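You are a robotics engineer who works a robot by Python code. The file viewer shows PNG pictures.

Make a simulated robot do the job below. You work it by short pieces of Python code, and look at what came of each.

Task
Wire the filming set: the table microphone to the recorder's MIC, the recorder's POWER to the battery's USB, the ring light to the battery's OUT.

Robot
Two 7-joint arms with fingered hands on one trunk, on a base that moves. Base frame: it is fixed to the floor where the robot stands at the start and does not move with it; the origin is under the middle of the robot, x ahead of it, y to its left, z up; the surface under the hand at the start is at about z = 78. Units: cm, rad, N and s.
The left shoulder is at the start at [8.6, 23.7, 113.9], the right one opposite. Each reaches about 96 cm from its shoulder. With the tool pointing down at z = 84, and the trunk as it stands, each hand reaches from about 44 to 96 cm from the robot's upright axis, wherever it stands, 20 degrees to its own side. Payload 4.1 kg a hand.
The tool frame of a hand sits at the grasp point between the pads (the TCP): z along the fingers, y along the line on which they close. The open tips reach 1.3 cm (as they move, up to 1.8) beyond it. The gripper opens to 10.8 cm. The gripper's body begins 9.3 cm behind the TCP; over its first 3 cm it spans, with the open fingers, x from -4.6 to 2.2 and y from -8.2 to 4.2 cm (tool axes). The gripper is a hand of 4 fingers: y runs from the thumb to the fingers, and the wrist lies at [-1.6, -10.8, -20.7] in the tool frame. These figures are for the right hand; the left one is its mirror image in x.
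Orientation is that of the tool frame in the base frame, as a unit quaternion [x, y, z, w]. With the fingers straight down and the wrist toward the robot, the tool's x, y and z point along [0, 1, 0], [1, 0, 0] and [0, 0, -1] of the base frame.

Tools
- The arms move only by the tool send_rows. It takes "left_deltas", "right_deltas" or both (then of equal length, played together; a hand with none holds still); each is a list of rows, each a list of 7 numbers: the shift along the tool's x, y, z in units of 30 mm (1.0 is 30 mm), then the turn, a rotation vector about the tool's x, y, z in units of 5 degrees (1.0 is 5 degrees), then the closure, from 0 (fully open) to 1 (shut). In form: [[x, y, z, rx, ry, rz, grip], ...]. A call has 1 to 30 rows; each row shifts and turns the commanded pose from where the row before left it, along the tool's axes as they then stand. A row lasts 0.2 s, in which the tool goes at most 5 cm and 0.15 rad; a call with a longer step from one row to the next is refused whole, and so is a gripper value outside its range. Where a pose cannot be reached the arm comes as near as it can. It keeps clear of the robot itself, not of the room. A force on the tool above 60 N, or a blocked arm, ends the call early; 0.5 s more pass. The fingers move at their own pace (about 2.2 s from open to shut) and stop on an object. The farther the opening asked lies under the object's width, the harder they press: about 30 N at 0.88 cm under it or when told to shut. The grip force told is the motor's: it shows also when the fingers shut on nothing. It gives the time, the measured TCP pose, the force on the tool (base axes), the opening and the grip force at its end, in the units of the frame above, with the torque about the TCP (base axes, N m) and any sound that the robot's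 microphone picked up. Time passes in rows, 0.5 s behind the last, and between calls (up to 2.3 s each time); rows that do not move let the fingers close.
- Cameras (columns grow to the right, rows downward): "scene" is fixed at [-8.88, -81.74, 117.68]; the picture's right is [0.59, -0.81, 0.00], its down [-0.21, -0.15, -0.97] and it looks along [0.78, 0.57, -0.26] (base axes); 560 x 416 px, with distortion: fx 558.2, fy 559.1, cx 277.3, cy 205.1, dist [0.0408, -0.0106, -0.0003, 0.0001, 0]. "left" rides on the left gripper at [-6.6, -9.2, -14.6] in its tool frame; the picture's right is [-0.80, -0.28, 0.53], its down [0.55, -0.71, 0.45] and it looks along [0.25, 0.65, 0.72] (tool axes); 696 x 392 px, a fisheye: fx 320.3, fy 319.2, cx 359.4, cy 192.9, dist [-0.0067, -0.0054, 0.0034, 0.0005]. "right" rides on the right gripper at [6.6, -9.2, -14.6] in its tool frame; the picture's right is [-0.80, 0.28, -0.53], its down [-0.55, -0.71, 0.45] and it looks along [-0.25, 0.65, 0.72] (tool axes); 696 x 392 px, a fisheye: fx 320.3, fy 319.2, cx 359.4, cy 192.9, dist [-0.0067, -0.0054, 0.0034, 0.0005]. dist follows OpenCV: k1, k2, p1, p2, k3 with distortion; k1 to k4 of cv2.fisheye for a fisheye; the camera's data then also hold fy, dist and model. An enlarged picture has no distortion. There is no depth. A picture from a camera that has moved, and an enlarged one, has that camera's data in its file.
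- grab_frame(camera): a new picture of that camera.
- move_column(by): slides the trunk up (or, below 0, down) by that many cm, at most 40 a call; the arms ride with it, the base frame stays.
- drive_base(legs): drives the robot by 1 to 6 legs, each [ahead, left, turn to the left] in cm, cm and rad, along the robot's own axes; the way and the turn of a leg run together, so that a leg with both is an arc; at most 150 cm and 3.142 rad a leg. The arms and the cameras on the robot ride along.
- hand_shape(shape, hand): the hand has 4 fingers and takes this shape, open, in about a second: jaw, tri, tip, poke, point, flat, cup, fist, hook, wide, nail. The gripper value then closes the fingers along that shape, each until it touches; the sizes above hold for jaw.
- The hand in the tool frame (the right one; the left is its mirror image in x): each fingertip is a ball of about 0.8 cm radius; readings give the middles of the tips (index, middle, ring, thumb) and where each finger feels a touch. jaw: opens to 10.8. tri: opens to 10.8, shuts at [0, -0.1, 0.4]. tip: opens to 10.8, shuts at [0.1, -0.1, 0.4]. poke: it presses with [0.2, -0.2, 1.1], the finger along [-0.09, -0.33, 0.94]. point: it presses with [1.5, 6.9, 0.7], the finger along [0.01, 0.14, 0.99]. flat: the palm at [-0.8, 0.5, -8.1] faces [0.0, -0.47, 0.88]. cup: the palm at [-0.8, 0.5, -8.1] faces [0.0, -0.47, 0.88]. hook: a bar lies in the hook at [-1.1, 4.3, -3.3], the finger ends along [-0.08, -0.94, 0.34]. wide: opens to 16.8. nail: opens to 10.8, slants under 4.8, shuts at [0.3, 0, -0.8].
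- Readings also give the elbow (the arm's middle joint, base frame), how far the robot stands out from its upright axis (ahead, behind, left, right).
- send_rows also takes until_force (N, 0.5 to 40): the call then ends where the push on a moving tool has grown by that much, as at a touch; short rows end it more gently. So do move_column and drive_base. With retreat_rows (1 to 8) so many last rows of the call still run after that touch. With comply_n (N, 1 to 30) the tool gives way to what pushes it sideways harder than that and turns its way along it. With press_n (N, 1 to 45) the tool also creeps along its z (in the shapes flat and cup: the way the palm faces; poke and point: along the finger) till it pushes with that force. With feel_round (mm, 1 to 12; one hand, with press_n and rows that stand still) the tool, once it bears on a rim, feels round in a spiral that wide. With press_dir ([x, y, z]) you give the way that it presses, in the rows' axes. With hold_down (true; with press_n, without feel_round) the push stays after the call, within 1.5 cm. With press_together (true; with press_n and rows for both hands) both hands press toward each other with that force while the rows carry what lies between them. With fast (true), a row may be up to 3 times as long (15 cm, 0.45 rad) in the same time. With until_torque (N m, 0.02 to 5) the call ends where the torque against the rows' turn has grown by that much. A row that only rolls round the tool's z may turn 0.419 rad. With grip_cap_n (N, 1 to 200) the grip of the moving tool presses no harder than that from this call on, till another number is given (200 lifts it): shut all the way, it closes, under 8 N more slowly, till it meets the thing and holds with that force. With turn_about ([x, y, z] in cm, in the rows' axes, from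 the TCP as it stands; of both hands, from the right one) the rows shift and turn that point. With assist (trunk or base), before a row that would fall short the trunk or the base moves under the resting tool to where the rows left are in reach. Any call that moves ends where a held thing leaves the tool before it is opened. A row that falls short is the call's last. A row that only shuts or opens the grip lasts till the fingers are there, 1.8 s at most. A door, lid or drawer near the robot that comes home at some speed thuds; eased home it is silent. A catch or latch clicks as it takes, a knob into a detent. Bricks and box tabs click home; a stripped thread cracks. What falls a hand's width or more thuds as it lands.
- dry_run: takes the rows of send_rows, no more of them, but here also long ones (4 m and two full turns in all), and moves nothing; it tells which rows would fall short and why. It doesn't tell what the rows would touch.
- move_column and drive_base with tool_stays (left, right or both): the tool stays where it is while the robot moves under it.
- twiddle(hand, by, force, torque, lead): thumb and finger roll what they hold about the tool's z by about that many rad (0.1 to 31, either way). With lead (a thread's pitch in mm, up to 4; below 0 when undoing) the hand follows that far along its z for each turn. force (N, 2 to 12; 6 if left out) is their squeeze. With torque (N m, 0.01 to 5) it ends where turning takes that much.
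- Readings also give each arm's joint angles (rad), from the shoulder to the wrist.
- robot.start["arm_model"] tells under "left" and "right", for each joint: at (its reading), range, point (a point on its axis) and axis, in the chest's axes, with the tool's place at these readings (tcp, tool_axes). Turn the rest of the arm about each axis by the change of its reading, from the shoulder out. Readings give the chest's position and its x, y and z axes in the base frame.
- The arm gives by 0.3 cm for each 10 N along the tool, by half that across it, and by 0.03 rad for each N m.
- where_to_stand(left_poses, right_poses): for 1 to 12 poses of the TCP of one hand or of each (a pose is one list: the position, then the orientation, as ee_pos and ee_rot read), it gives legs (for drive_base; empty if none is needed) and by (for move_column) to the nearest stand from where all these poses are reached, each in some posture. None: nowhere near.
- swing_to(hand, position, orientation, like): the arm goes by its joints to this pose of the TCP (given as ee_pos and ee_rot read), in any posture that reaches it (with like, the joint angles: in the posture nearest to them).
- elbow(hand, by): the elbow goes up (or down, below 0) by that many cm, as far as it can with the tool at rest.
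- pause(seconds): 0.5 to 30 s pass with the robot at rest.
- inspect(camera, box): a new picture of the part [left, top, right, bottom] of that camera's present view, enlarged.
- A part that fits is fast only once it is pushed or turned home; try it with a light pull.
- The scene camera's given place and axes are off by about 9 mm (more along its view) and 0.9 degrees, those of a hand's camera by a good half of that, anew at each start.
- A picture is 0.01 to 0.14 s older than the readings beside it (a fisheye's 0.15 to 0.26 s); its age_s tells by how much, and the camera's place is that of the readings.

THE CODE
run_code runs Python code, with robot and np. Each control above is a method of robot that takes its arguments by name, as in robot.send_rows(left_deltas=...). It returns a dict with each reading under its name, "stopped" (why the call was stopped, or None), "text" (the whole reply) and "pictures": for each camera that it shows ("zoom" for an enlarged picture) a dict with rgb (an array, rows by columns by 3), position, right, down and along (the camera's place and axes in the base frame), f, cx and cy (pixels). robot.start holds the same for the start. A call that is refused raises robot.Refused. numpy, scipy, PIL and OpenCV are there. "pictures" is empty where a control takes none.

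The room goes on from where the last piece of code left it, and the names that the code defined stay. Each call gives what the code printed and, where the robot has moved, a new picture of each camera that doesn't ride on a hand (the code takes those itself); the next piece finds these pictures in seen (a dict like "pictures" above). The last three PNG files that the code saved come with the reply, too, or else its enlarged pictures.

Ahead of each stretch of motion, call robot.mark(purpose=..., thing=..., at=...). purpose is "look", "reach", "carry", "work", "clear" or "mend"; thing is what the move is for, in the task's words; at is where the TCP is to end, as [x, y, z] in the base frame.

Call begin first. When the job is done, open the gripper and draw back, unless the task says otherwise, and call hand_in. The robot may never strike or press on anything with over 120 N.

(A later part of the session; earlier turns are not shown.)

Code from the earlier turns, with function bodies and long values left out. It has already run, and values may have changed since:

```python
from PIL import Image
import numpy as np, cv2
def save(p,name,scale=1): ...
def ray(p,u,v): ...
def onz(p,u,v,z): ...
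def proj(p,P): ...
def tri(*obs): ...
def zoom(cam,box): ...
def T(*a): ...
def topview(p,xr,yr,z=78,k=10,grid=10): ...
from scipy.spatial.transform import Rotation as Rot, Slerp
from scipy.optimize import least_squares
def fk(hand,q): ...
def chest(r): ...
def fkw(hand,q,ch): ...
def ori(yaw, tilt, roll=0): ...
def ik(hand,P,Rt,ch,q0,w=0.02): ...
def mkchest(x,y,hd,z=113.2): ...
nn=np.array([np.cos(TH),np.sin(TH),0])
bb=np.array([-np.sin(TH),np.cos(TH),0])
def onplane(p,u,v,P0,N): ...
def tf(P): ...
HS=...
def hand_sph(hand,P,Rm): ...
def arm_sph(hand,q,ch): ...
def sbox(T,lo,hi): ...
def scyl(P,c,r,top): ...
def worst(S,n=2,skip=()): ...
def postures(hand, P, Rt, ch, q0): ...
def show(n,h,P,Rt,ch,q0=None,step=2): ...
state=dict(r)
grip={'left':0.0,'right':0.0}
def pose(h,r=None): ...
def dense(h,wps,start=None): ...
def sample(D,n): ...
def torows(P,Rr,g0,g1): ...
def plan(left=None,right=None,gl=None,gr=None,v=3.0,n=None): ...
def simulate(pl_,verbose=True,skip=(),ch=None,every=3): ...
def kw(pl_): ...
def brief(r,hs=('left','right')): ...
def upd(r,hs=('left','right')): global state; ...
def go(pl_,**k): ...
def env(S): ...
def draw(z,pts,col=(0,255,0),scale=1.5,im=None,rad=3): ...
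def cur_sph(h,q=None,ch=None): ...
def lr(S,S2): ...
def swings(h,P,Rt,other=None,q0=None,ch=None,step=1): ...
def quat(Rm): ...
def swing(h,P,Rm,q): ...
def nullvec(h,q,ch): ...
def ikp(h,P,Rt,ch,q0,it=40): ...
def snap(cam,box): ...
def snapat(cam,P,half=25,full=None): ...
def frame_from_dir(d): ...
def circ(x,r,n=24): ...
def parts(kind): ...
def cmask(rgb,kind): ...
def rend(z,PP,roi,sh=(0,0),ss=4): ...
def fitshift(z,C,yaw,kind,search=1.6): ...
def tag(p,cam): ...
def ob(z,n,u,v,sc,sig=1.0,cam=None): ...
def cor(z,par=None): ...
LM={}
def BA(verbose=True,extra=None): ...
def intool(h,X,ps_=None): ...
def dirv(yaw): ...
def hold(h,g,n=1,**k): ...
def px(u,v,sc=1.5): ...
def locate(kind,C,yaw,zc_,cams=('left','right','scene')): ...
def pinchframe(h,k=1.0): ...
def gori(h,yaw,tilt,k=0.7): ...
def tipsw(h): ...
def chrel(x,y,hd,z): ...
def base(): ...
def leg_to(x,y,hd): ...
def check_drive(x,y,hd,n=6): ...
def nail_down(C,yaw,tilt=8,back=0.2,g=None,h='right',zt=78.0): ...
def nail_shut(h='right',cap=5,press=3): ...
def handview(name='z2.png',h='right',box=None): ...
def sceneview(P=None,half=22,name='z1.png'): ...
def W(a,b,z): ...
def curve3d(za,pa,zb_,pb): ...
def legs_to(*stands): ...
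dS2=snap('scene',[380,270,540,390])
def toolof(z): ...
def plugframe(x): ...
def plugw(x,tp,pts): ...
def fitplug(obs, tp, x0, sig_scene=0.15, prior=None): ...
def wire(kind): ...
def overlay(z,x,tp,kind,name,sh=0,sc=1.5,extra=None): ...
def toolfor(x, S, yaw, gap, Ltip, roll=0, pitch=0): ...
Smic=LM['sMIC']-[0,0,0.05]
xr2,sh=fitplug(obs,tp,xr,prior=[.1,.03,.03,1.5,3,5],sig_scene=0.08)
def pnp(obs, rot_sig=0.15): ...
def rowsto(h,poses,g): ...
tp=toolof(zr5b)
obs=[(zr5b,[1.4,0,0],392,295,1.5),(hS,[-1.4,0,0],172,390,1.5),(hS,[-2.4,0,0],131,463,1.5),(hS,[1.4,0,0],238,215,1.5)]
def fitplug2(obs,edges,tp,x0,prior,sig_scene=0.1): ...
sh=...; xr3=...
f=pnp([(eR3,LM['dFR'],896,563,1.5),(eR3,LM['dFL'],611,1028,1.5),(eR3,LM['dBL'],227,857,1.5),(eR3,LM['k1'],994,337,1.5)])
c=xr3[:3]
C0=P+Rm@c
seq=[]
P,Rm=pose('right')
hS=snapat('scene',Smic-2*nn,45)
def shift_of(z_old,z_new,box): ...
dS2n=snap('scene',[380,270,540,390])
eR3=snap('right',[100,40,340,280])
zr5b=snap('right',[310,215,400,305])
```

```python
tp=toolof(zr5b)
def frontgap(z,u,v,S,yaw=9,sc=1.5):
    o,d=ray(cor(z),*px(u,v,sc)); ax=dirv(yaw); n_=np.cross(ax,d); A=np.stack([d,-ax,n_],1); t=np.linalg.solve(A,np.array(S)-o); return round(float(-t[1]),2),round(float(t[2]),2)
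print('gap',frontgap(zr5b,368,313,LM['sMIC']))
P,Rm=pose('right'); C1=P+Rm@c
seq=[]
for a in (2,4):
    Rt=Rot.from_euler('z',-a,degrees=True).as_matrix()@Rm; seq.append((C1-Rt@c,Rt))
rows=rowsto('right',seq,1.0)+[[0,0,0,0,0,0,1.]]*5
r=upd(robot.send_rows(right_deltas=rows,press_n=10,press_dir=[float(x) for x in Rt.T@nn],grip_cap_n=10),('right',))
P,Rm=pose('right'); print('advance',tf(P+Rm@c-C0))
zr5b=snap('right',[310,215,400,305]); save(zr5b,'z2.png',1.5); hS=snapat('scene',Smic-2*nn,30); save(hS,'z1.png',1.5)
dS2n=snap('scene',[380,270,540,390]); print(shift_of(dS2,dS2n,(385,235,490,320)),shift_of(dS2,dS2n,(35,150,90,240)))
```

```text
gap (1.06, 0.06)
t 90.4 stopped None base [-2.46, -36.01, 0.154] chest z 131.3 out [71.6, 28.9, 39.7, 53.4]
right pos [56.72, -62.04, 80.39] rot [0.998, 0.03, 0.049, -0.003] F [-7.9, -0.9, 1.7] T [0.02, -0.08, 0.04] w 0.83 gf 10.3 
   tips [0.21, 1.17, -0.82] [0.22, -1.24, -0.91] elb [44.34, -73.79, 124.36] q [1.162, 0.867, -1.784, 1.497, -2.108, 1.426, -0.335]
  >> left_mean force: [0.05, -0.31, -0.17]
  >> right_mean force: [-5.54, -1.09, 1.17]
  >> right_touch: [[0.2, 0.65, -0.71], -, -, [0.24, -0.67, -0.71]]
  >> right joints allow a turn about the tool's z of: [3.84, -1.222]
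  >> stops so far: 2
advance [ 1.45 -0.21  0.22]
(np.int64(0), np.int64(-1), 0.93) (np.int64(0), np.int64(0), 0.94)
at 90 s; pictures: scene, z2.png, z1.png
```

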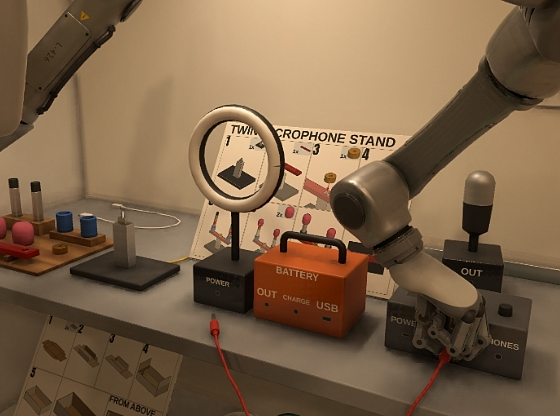

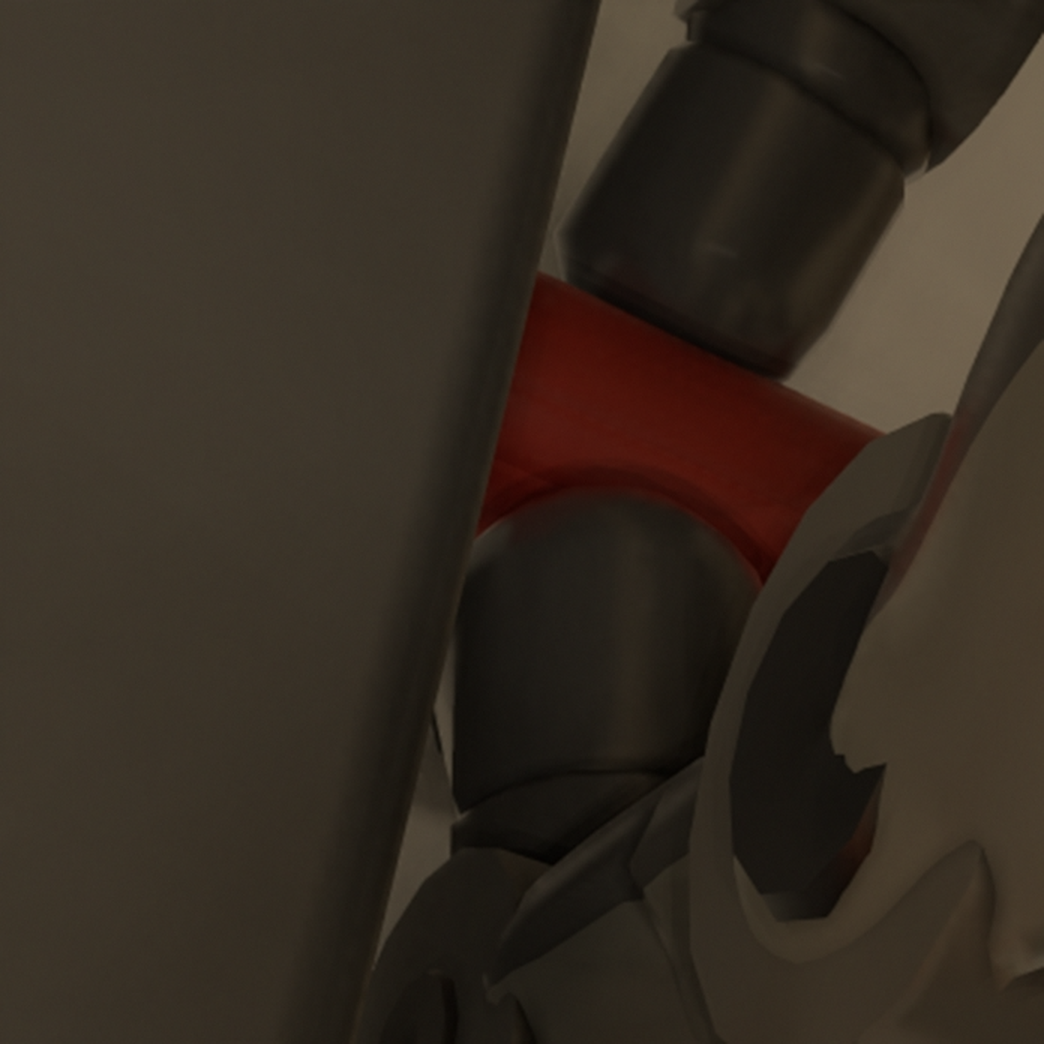

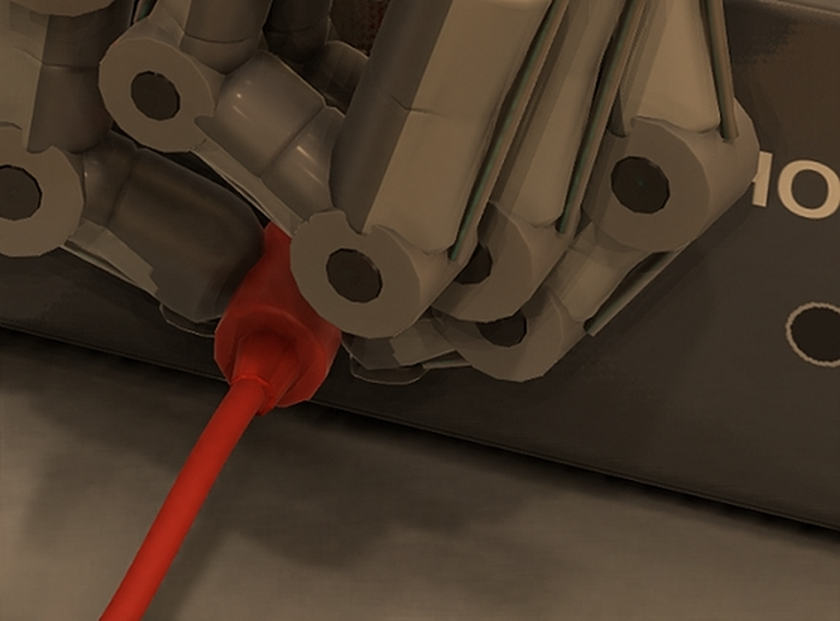

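```python
print('rear',frontgap(hS,274,354,LM['sMIC']),'relief',frontgap(hS,252,396,LM['sMIC']))
P,Rm=pose('right'); print(tf(P+Rm@c),tf(toolof(zr5b)[0]+toolof(zr5b)[1]@c)); print(state['text'][-300:])
```

```text
rear (3.73, 0.02) relief (4.9, -0.07)
[ 46.65 -70.33  80.98] [ 46.64 -70.41  80.92]
t the tool's z of: [3.84, -1.222]
trunk travel left (down, up): [-82.0, 12.0]
robot x, y, heading: [-2.46, -36.01, 0.154]
stands out: [71.6, 28.9, 39.7, 53.4]
chest position: [-1.91, -35.67, 131.3]
chest axes: [[0.9878, 0.1559, -0.0031], [-0.1559, 0.9878, 0.0005], [0.0031, 0.0, 1.0]]
stops so far: 2
at 90 s; pictures: none, as the robot has not moved
```

```python
P,Rm=pose('right')
r=upd(robot.send_rows(right_deltas=[[0,0,0,0,0,0,1.]]*6,press_n=13,press_dir=[float(x) for x in Rm.T@nn],grip_cap_n=15),('right',))
P,Rm=pose('right'); print('advance',tf(P+Rm@c-C0))
zr5b=snap('right',[310,215,400,305]); save(zr5b,'z2.png',1.5); hS=snapat('scene',Smic-2*nn,30); save(hS,'z1.png',1.5)
dS2n=snap('scene',[380,270,540,390]); print(shift_of(dS2,dS2n,(385,235,490,320)),shift_of(dS2,dS2n,(35,150,90,240)))
```

```text
t 91.8 stopped None base [-2.45, -36.01, 0.154] chest z 131.18 out [71.6, 28.9, 39.6, 53.3]
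right pos [56.89, -61.96, 80.34] rot [0.998, 0.029, 0.049, -0.002] F [-13.0, -1.7, 0.9] T [0.02, -0.1, -0.02] w 0.84 gf 14.7 
   tips [0.46, 1.24, -0.84] [0.29, -1.07, -0.88] elb [44.33, -73.62, 124.47] q [1.162, 0.864, -1.784, 1.489, -2.107, 1.428, -0.339]
  >> left_mean force: [-0.13, -0.17, 0.04]
  >> right_mean force: [-11.45, -2.14, 1.27]
  >> right_touch: [[0.37, 0.82, -0.72], -, -, [0.22, -0.59, -0.8]]
  >> right joints allow a turn about the tool's z of: [3.84, -1.222]
  >> stops so far: 2
advance [ 1.63 -0.16  0.17]
(np.int64(0), np.int64(-1), 0.93) (np.int64(0), np.int64(0), 0.93)
at 92 s; pictures: scene, z2.png, z1.png
```

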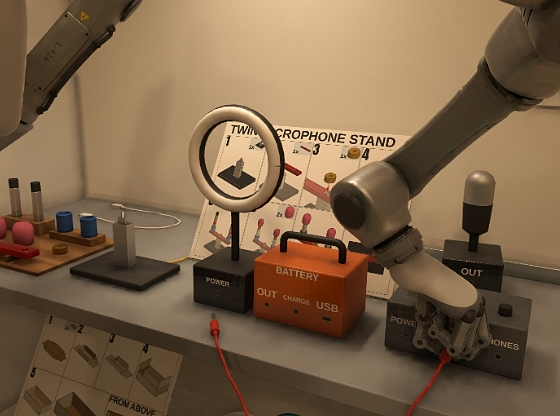

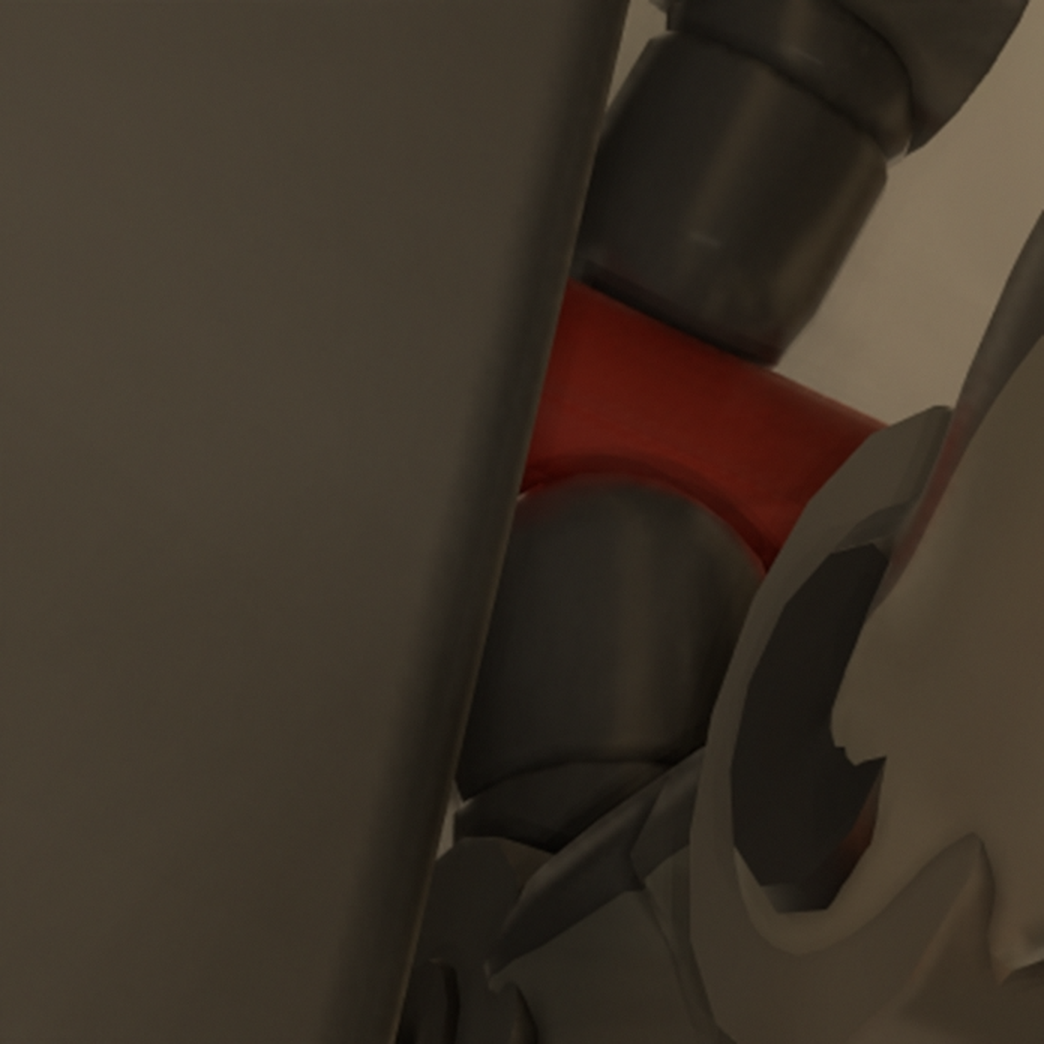

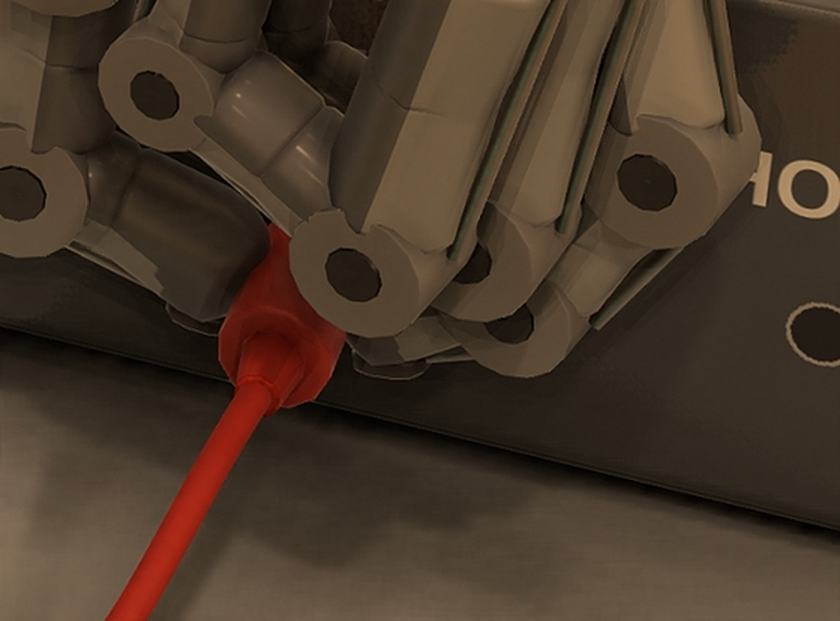

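```python
P,Rm=pose('right'); hS0=hS
r=upd(robot.send_rows(right_deltas=[[0,0,0,0,0,0,1.]]*8,press_n=4,press_dir=[float(x) for x in -Rm.T@nn],grip_cap_n=11),('right',))
P,Rm=pose('right'); print('advance',tf(P+Rm@c-C0))
zr5b=snap('right',[310,215,400,305]); save(zr5b,'z2.png',1.5); hS=snapat('scene',Smic-2*nn,30); save(hS,'z1.png',1.5)
```

```text
t 93.7 stopped None base [-2.45, -36.01, 0.154] chest z 131.3 out [71.7, 28.9, 39.6, 53.6]
right pos [56.39, -62.06, 80.3] rot [0.998, 0.03, 0.05, -0.003] F [3.4, -0.2, 0.7] T [0.0, 0.04, 0.0] w 0.83 gf 11.4 
   tips [0.37, 1.26, -0.72] [0.17, -1.34, -0.88] elb [43.96, -73.99, 124.46] q [1.161, 0.874, -1.785, 1.517, -2.115, 1.431, -0.318]
  >> left_mean force: [0.08, -0.03, 0.1]
  >> right_mean force: [1.74, -0.32, 0.66]
  >> right_touch: [[0.3, 0.77, -0.62], -, -, [0.23, -0.57, -0.77]]
  >> right joints allow a turn about the tool's z of: [3.84, -1.222]
  >> stops so far: 2
advance [ 1.12 -0.18  0.13]
at 94 s; pictures: scene, z2.png, z1.png
```

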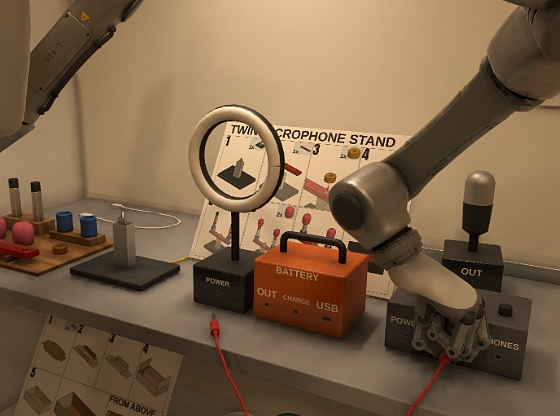

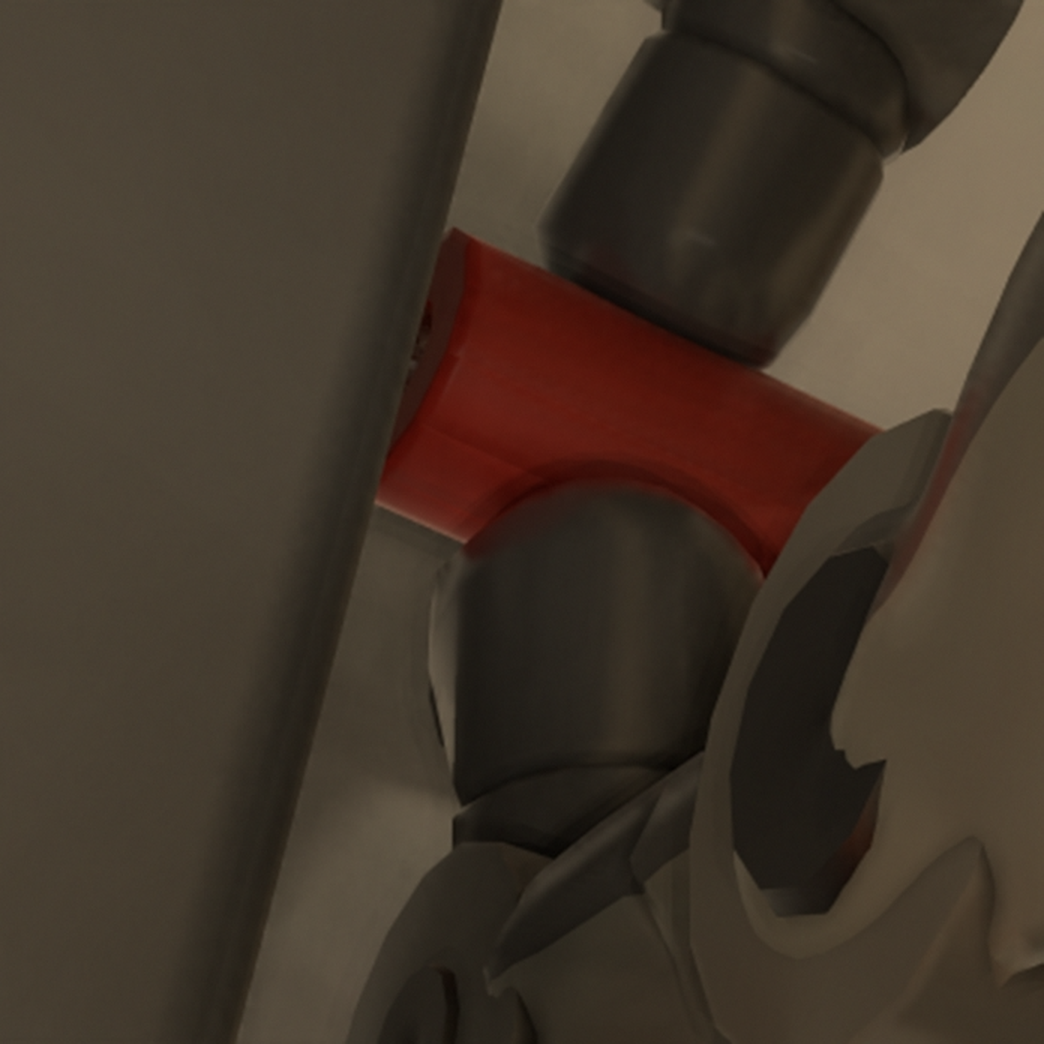

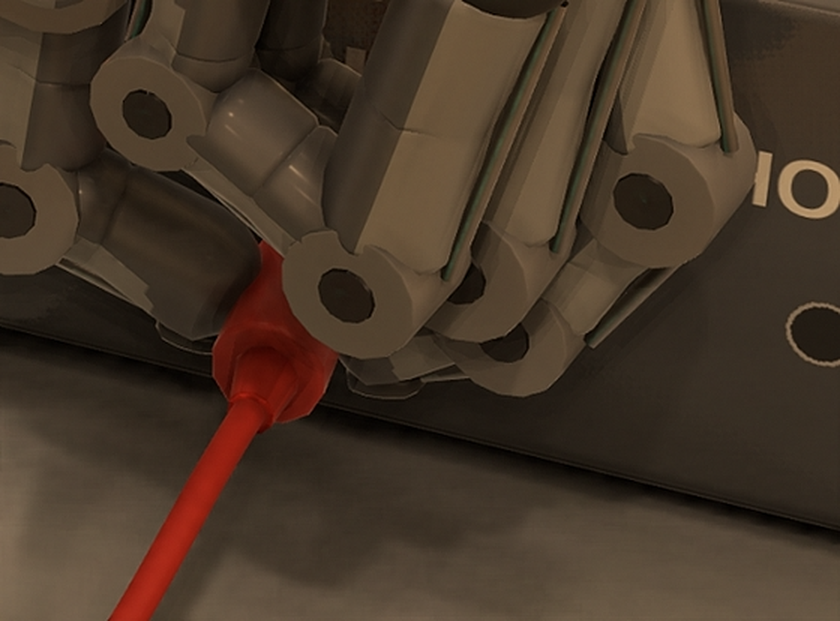

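```python
import inspect as _i
zs=snapat('scene',Smic-1.5*dirv(9),22); save(zs,'a.png',1.5)
zr=snapat('right',Smic-1.0*dirv(9),55); save(zr,'b.png',1.5)
g=robot.grab_frame(camera='right'); save(g['pictures']['right'],'c.png',1.5)
print(Smic, tf(Smic), c, C0, xr3)
```

```text
[ 59.04 -61.96  80.78] [ 48.62 -70.43  80.78] [ 0.41  0.15 -0.55] [ 55.61 -62.19  80.76] [ 0.41  0.15 -0.55 -0.49 -3.99  0.  ]
at 94 s; pictures: a.png, b.png, c.png
```

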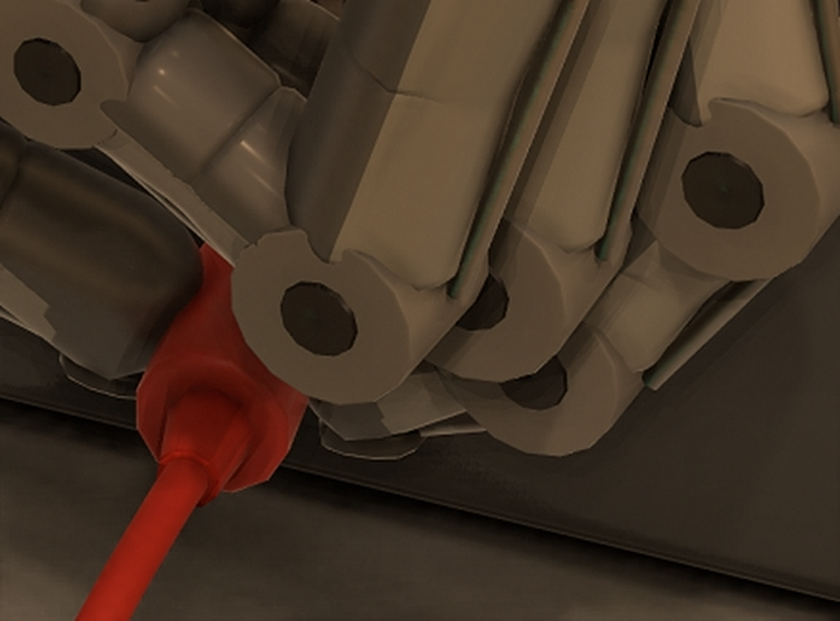

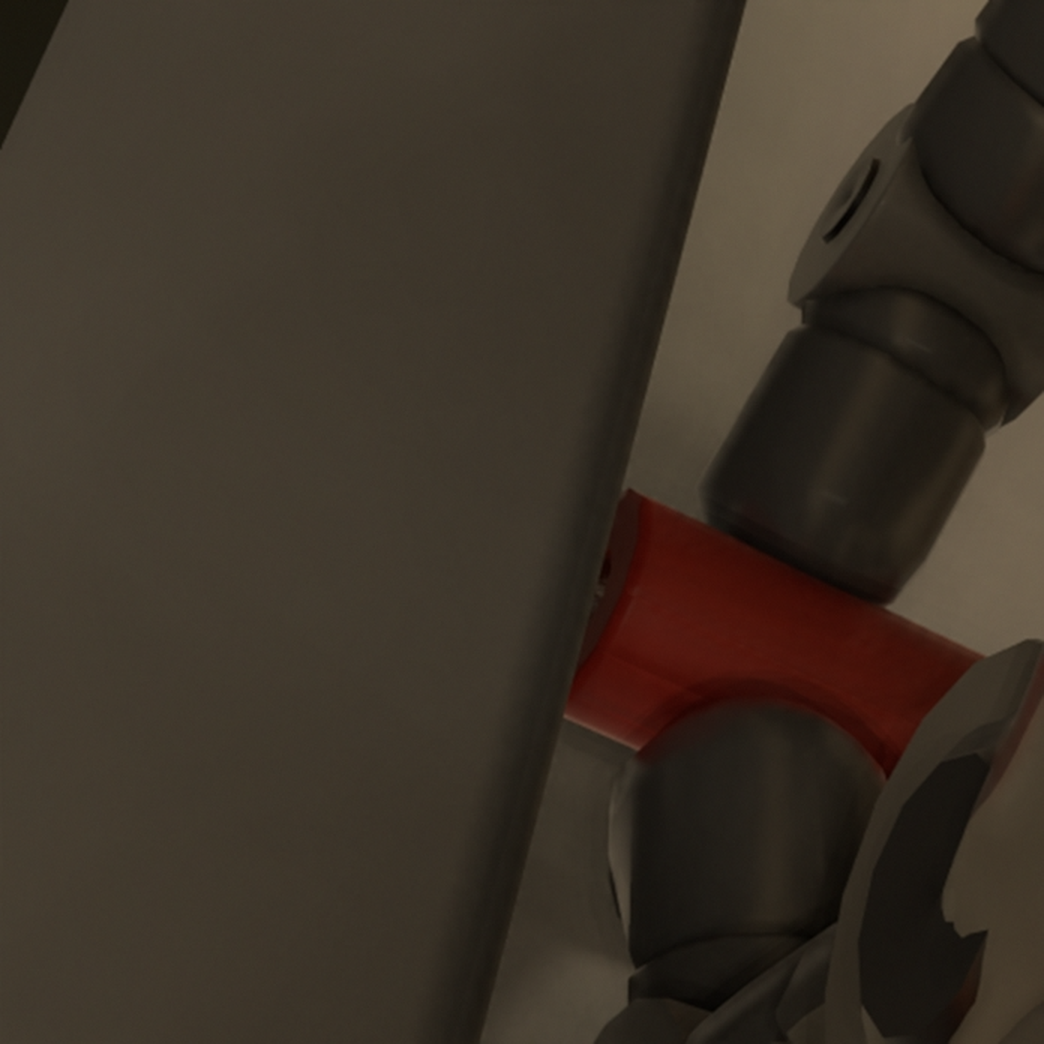

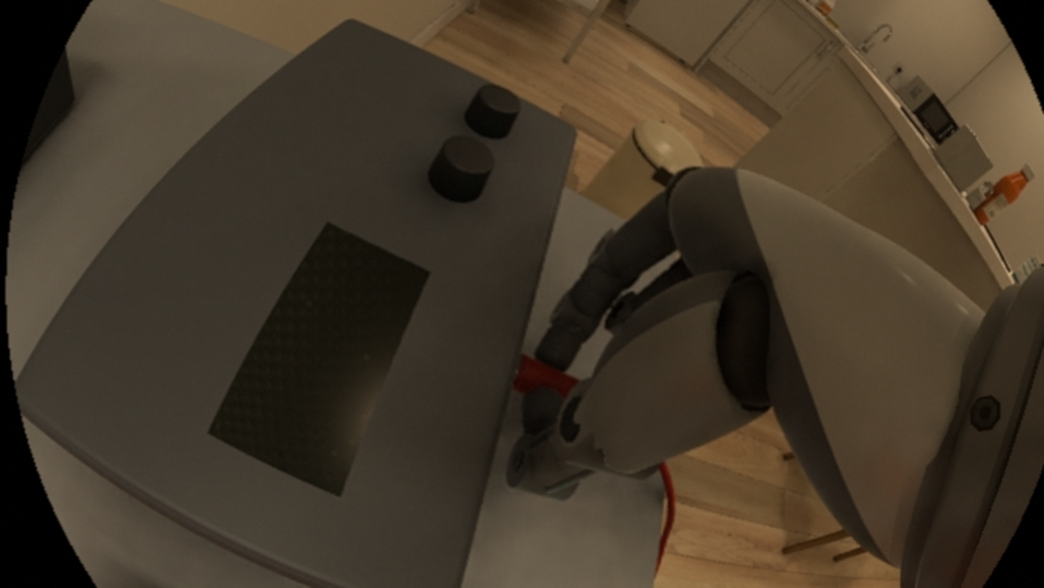

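```python
print(frontgap(zr,592,592,Smic), frontgap(zr5b,410,360,Smic))
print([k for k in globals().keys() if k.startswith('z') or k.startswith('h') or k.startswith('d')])
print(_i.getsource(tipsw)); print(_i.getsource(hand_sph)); print(HS)
print(tf(pose('right')[0]), [tf(t) for t in tipsw('right')])
zs2=snapat('scene',Smic-1.5*dirv(9)+[0,0,2],45); save(zs2,'a.png',1.5)
zr2=snapat('right',Smic-1.0*dirv(9)+[0,0,1],110); save(zr2,'b.png',1.5)
```

```text
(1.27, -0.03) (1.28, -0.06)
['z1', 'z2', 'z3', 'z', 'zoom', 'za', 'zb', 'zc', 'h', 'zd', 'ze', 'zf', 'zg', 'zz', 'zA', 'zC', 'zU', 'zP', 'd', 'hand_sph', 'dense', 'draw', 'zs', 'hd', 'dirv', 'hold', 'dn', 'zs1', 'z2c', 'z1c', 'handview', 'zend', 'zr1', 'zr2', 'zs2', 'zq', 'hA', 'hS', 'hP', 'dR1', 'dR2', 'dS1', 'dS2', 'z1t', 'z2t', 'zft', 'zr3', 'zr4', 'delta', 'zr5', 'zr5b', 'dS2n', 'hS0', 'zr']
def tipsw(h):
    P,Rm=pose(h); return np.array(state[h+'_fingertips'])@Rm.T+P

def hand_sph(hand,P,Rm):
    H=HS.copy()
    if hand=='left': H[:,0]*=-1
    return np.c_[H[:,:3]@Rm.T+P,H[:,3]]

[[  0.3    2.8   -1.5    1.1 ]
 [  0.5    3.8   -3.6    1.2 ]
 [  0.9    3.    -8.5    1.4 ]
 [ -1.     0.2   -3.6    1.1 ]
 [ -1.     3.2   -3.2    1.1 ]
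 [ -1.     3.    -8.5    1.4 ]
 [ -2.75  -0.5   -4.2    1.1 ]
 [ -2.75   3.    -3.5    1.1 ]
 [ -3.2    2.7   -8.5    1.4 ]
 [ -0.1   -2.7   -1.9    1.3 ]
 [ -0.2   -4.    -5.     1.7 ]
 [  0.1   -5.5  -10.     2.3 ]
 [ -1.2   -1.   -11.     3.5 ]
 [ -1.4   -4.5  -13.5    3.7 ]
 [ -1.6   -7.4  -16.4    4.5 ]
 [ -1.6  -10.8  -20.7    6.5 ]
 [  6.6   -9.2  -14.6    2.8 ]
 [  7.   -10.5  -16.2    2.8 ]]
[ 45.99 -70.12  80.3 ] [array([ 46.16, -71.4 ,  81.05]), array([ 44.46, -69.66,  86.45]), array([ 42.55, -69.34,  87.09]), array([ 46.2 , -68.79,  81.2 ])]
at 94 s; pictures: a.png, b.png
```

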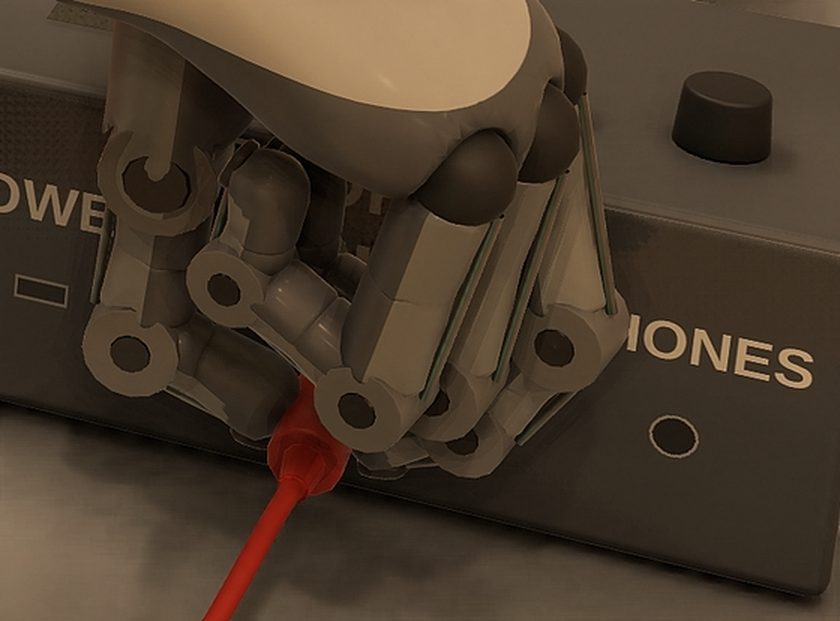

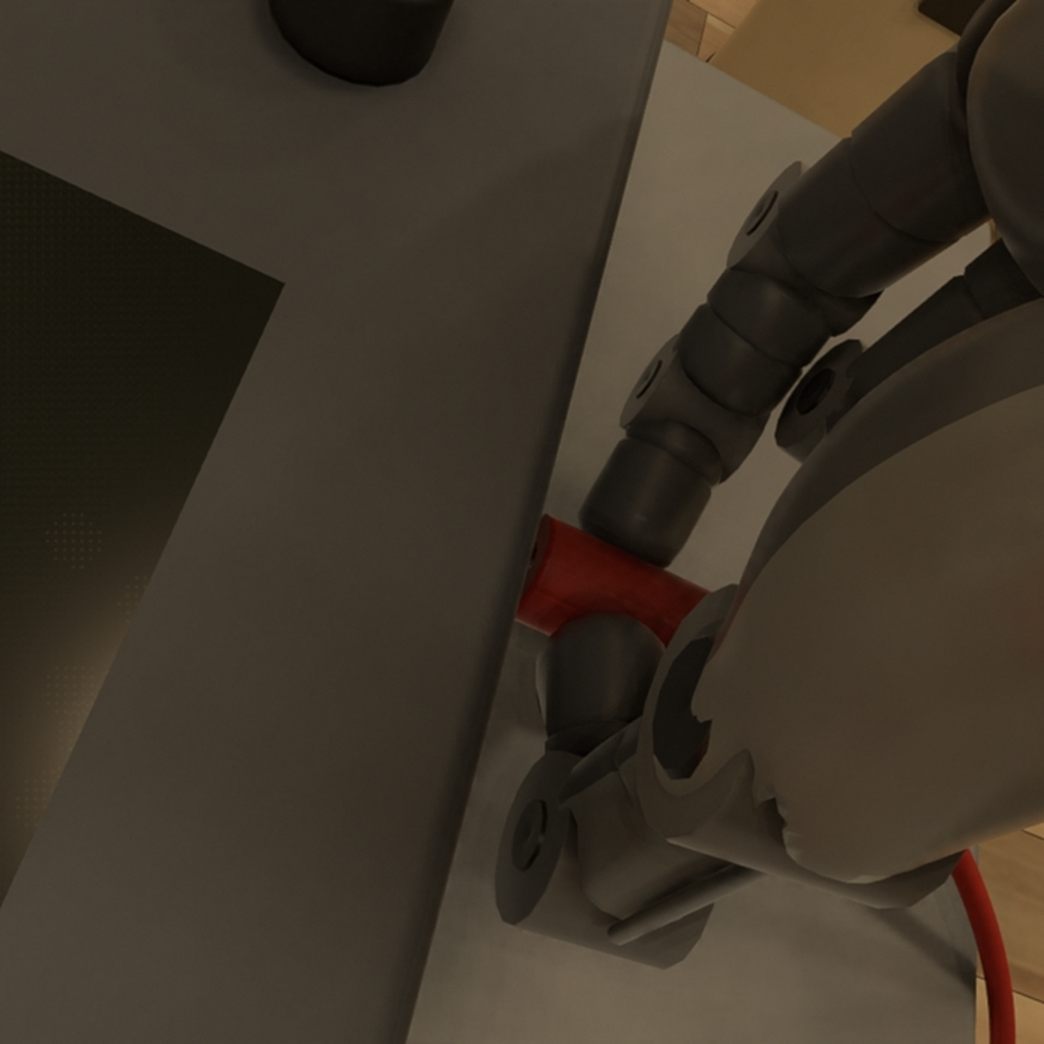

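```python
P,Rm=pose('right')
Pt=P-2.4*dirv(9)+[0,0,-0.1]
robot.mark(purpose='work',thing='red plug in the recorder MIC',at=[float(x) for x in Pt])
rows=[[0,0,0,0,0,0,0.82]]*2
d=Rm.T@(Pt-P)/3.0/3
rows+= [[*map(float,d),0,0,0,0.82]]*3
r=robot.send_rows(right_deltas=rows); grip['right']=0.82; upd(r,('right',))
zs=snap('scene',zs_box) if 'zs_box' in globals() else snapat('scene',Smic-1.5*dirv(9),30); save(zs,'a.png',1.5)
zr=snapat('right',Smic-2.5*dirv(9),55); save(zr,'b.png',1.5)
print(tf(pose('right')[0]), [tf(t) for t in tipsw('right')])
```

```text
t 96.0 stopped None base [-2.45, -36.01, 0.154] chest z 131.29 out [71.6, 28.9, 39.6, 54.4]
right pos [53.92, -62.46, 80.27] rot [0.998, 0.03, 0.05, -0.004] F [0.7, 0.4, -0.1] T [-0.01, 0.02, 0.0] w 1.85 gf 0.1 
   tips [0.17, 1.83, -0.71] [0.03, -1.79, -0.8] elb [43.39, -74.57, 124.54] q [1.148, 0.895, -1.798, 1.597, -2.136, 1.445, -0.258]
  >> right joints allow a turn about the tool's z of: [3.84, -1.047]
  >> stops so far: 2
[ 43.49 -70.13  80.27] [array([ 43.41, -71.96,  80.98]), array([ 42.18, -69.62,  85.27]), array([ 40.27, -69.09,  85.97]), array([ 43.61, -68.34,  81.08])]
at 96 s; pictures: scene, a.png, b.png
```

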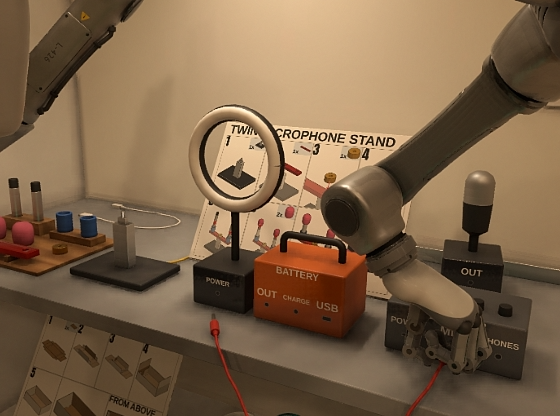

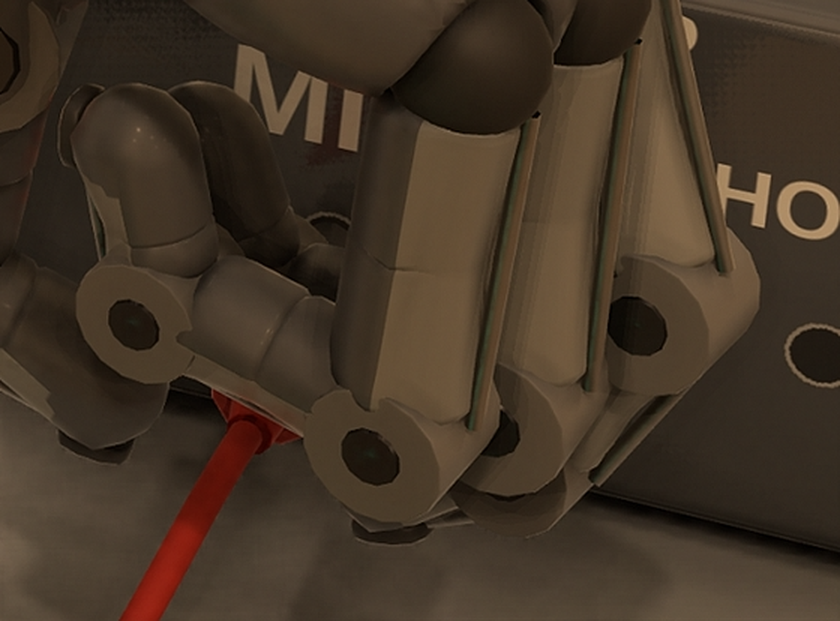

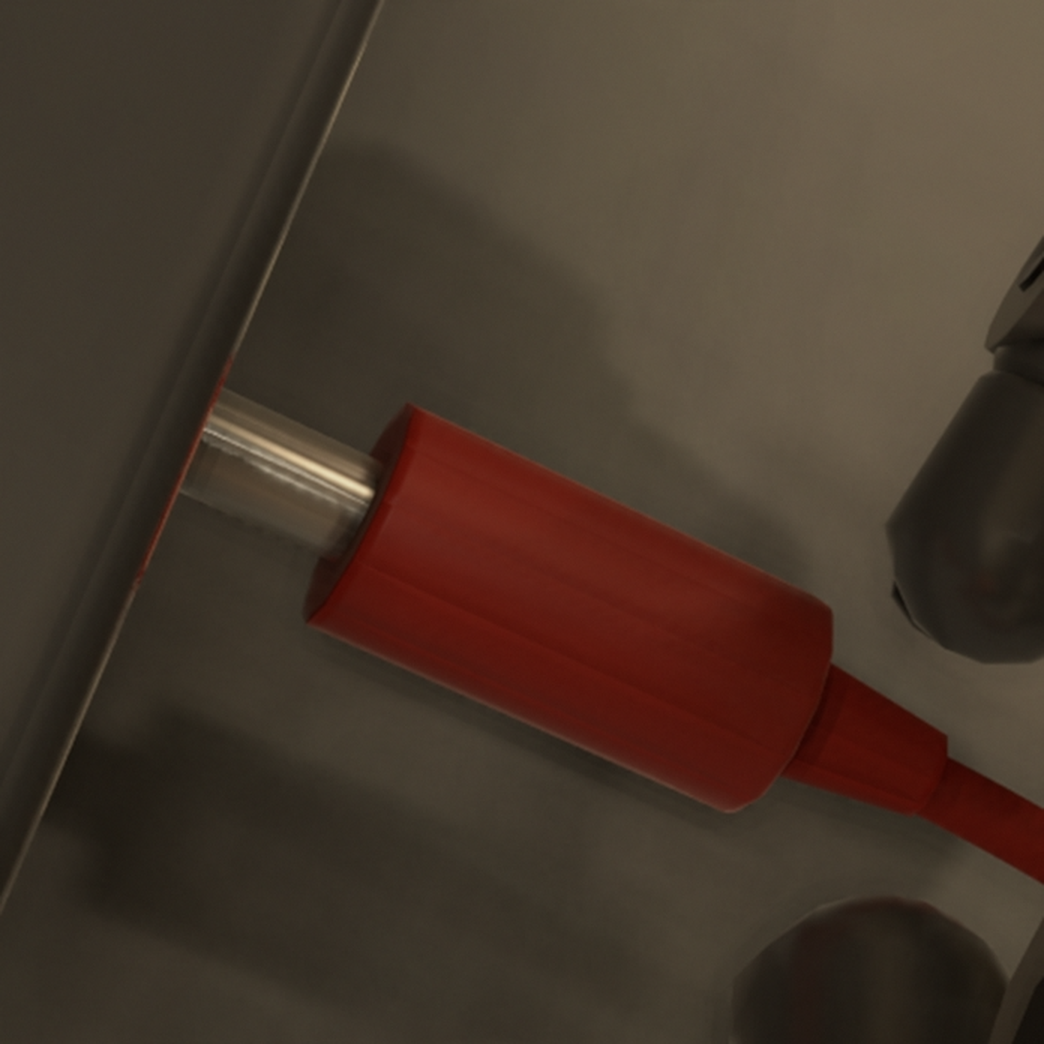

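```python
print(frontgap(zr,360,512,Smic), frontgap(zr,198,441,Smic), frontgap(zr,783,710,Smic), frontgap(zr,930,775,Smic))
zr6=zr
zq=snapat('right',Smic-0.5*dirv(9),20); save(zq,'a.png',1.5)
zq2=snapat('scene',Smic-0.5*dirv(9),12); save(zq2,'b.png',1.5)
for uv in [(360,512),(783,710),(930,775)]:
    print(tf(onz(cor(zr),*px(*uv),80.8)) if True else '')
```

```text
(1.3, -0.13) (0.29, -0.13) (4.11, -0.21) (5.13, -0.22)
[ 47.34 -70.27  80.8 ]
[ 44.55 -70.19  80.8 ]
[ 43.54 -70.18  80.8 ]
at 96 s; pictures: a.png, b.png
```

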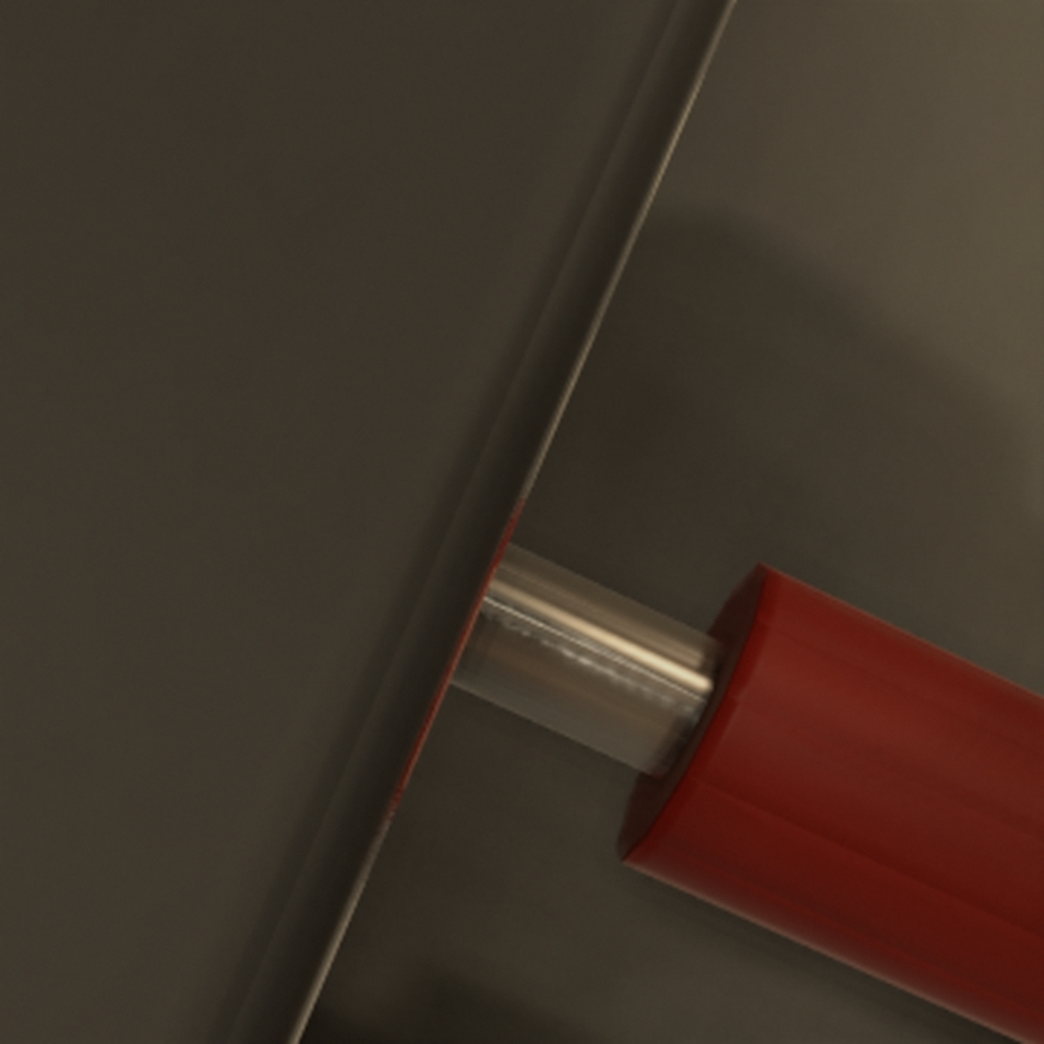

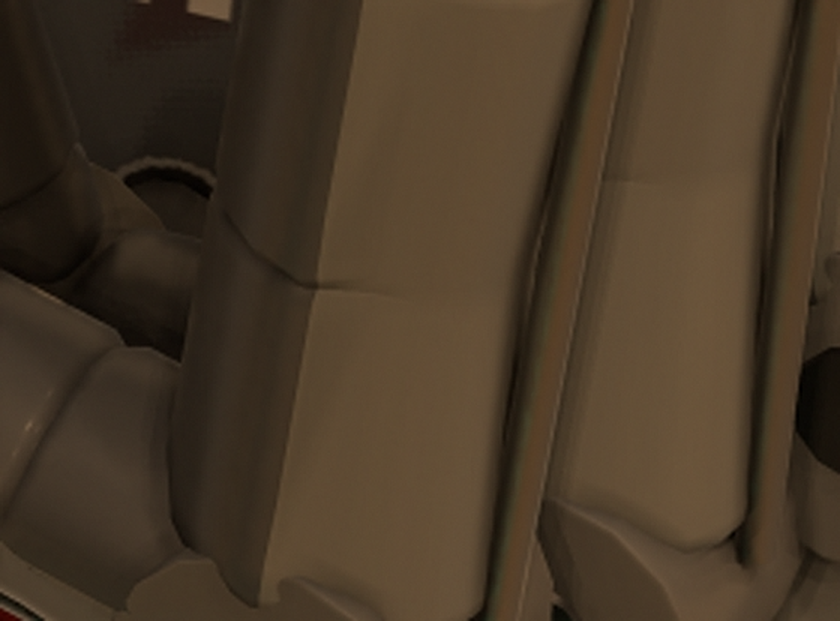

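```python
P,Rm=pose('right')
robot.mark(purpose='work',thing='red plug in the recorder MIC',at=[float(x) for x in P+1.5*dirv(9)])
ax=Rm.T@dirv(9)
dS3=snap('scene',[380,270,540,390])
r=robot.send_rows(right_deltas=[[0,0,0,0,0,0,1.0]],grip_cap_n=9); grip['right']=1.; upd(r,('right',))
zr=snapat('right',Smic-2.5*dirv(9),55); save(zr,'a.png',1.5)
r=robot.send_rows(right_deltas=[[*map(float,ax*0.15/3),0,0,0,1.0]]*12,until_force=9); upd(r,('right',))
zr=snapat('right',Smic-2.5*dirv(9),55); save(zr,'b.png',1.5)
print(tf(pose('right')[0]), [tf(t) for t in tipsw('right')])
print(shift_of(dS3,snap('scene',[380,270,540,390]),(385,235,490,320)))
```

```text
t 97.5 stopped None base [-2.45, -36.01, 0.154] chest z 131.29 out [71.6, 28.9, 39.6, 54.4]
right pos [53.83, -62.36, 80.16] rot [0.998, 0.029, 0.049, -0.004] F [-0.9, -0.5, -0.3] T [-0.01, -0.06, 0.0] w 0.0 gf 9.2 
   tips [0.31, 0.86, -0.77] [0.28, -0.89, -0.93] elb [43.39, -74.57, 124.54] q [1.148, 0.895, -1.798, 1.597, -2.136, 1.447, -0.258]
  >> left_mean force: [-0.19, 0.06, 0.25]
  >> right_mean force: [-0.29, -0.11, 0.08]
  >> right_touch: [[0.33, 0.29, -0.63], -, -, [0.35, -0.33, -0.67]]
  >> right joints allow a turn about the tool's z of: [3.84, -1.047]
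  >> stops so far: 2
t 99.1 stopped stopped in row 6 (right hand): the force on the tool changed by as much as was asked; the commanded pose now lies on the row's line, as far along as the tool got base [-2.44, -36.01, 0.154] chest z 131.29 out [71.7, 28.9, 39.6, 54.4]
right pos [54.0, -62.36, 80.24] rot [0.998, 0.029, 0.049, -0.004] F [-4.1, -2.1, 1.1] T [0.03, -0.03, -0.02] w 0.0 gf 8.9 
   tips [0.31, 0.86, -0.77] [0.17, -0.83, -0.99] elb [43.39, -74.57, 124.54] q [1.148, 0.895, -1.796, 1.59, -2.135, 1.445, -0.264]
  >> right_touch: [[0.32, 0.28, -0.62], -, -, [0.3, -0.33, -0.71]]
  >> right joints allow a turn about the tool's z of: [3.84, -1.047]
  >> stops so far: 2
  >> stopped in row 6 (right hand): the force on the tool changed by as much as was asked; the commanded pose now lies on the row's line, as far along as the tool got
[ 43.58 -70.04  80.24] [array([ 43.73, -70.92,  81.03]), array([ 42.12, -69.63,  86.39]), array([ 40.29, -69.3 ,  87.01]), array([ 43.73, -69.23,  81.25])]
(np.int64(0), np.int64(0), 0.99)
at 99 s; pictures: scene, a.png, b.png
```

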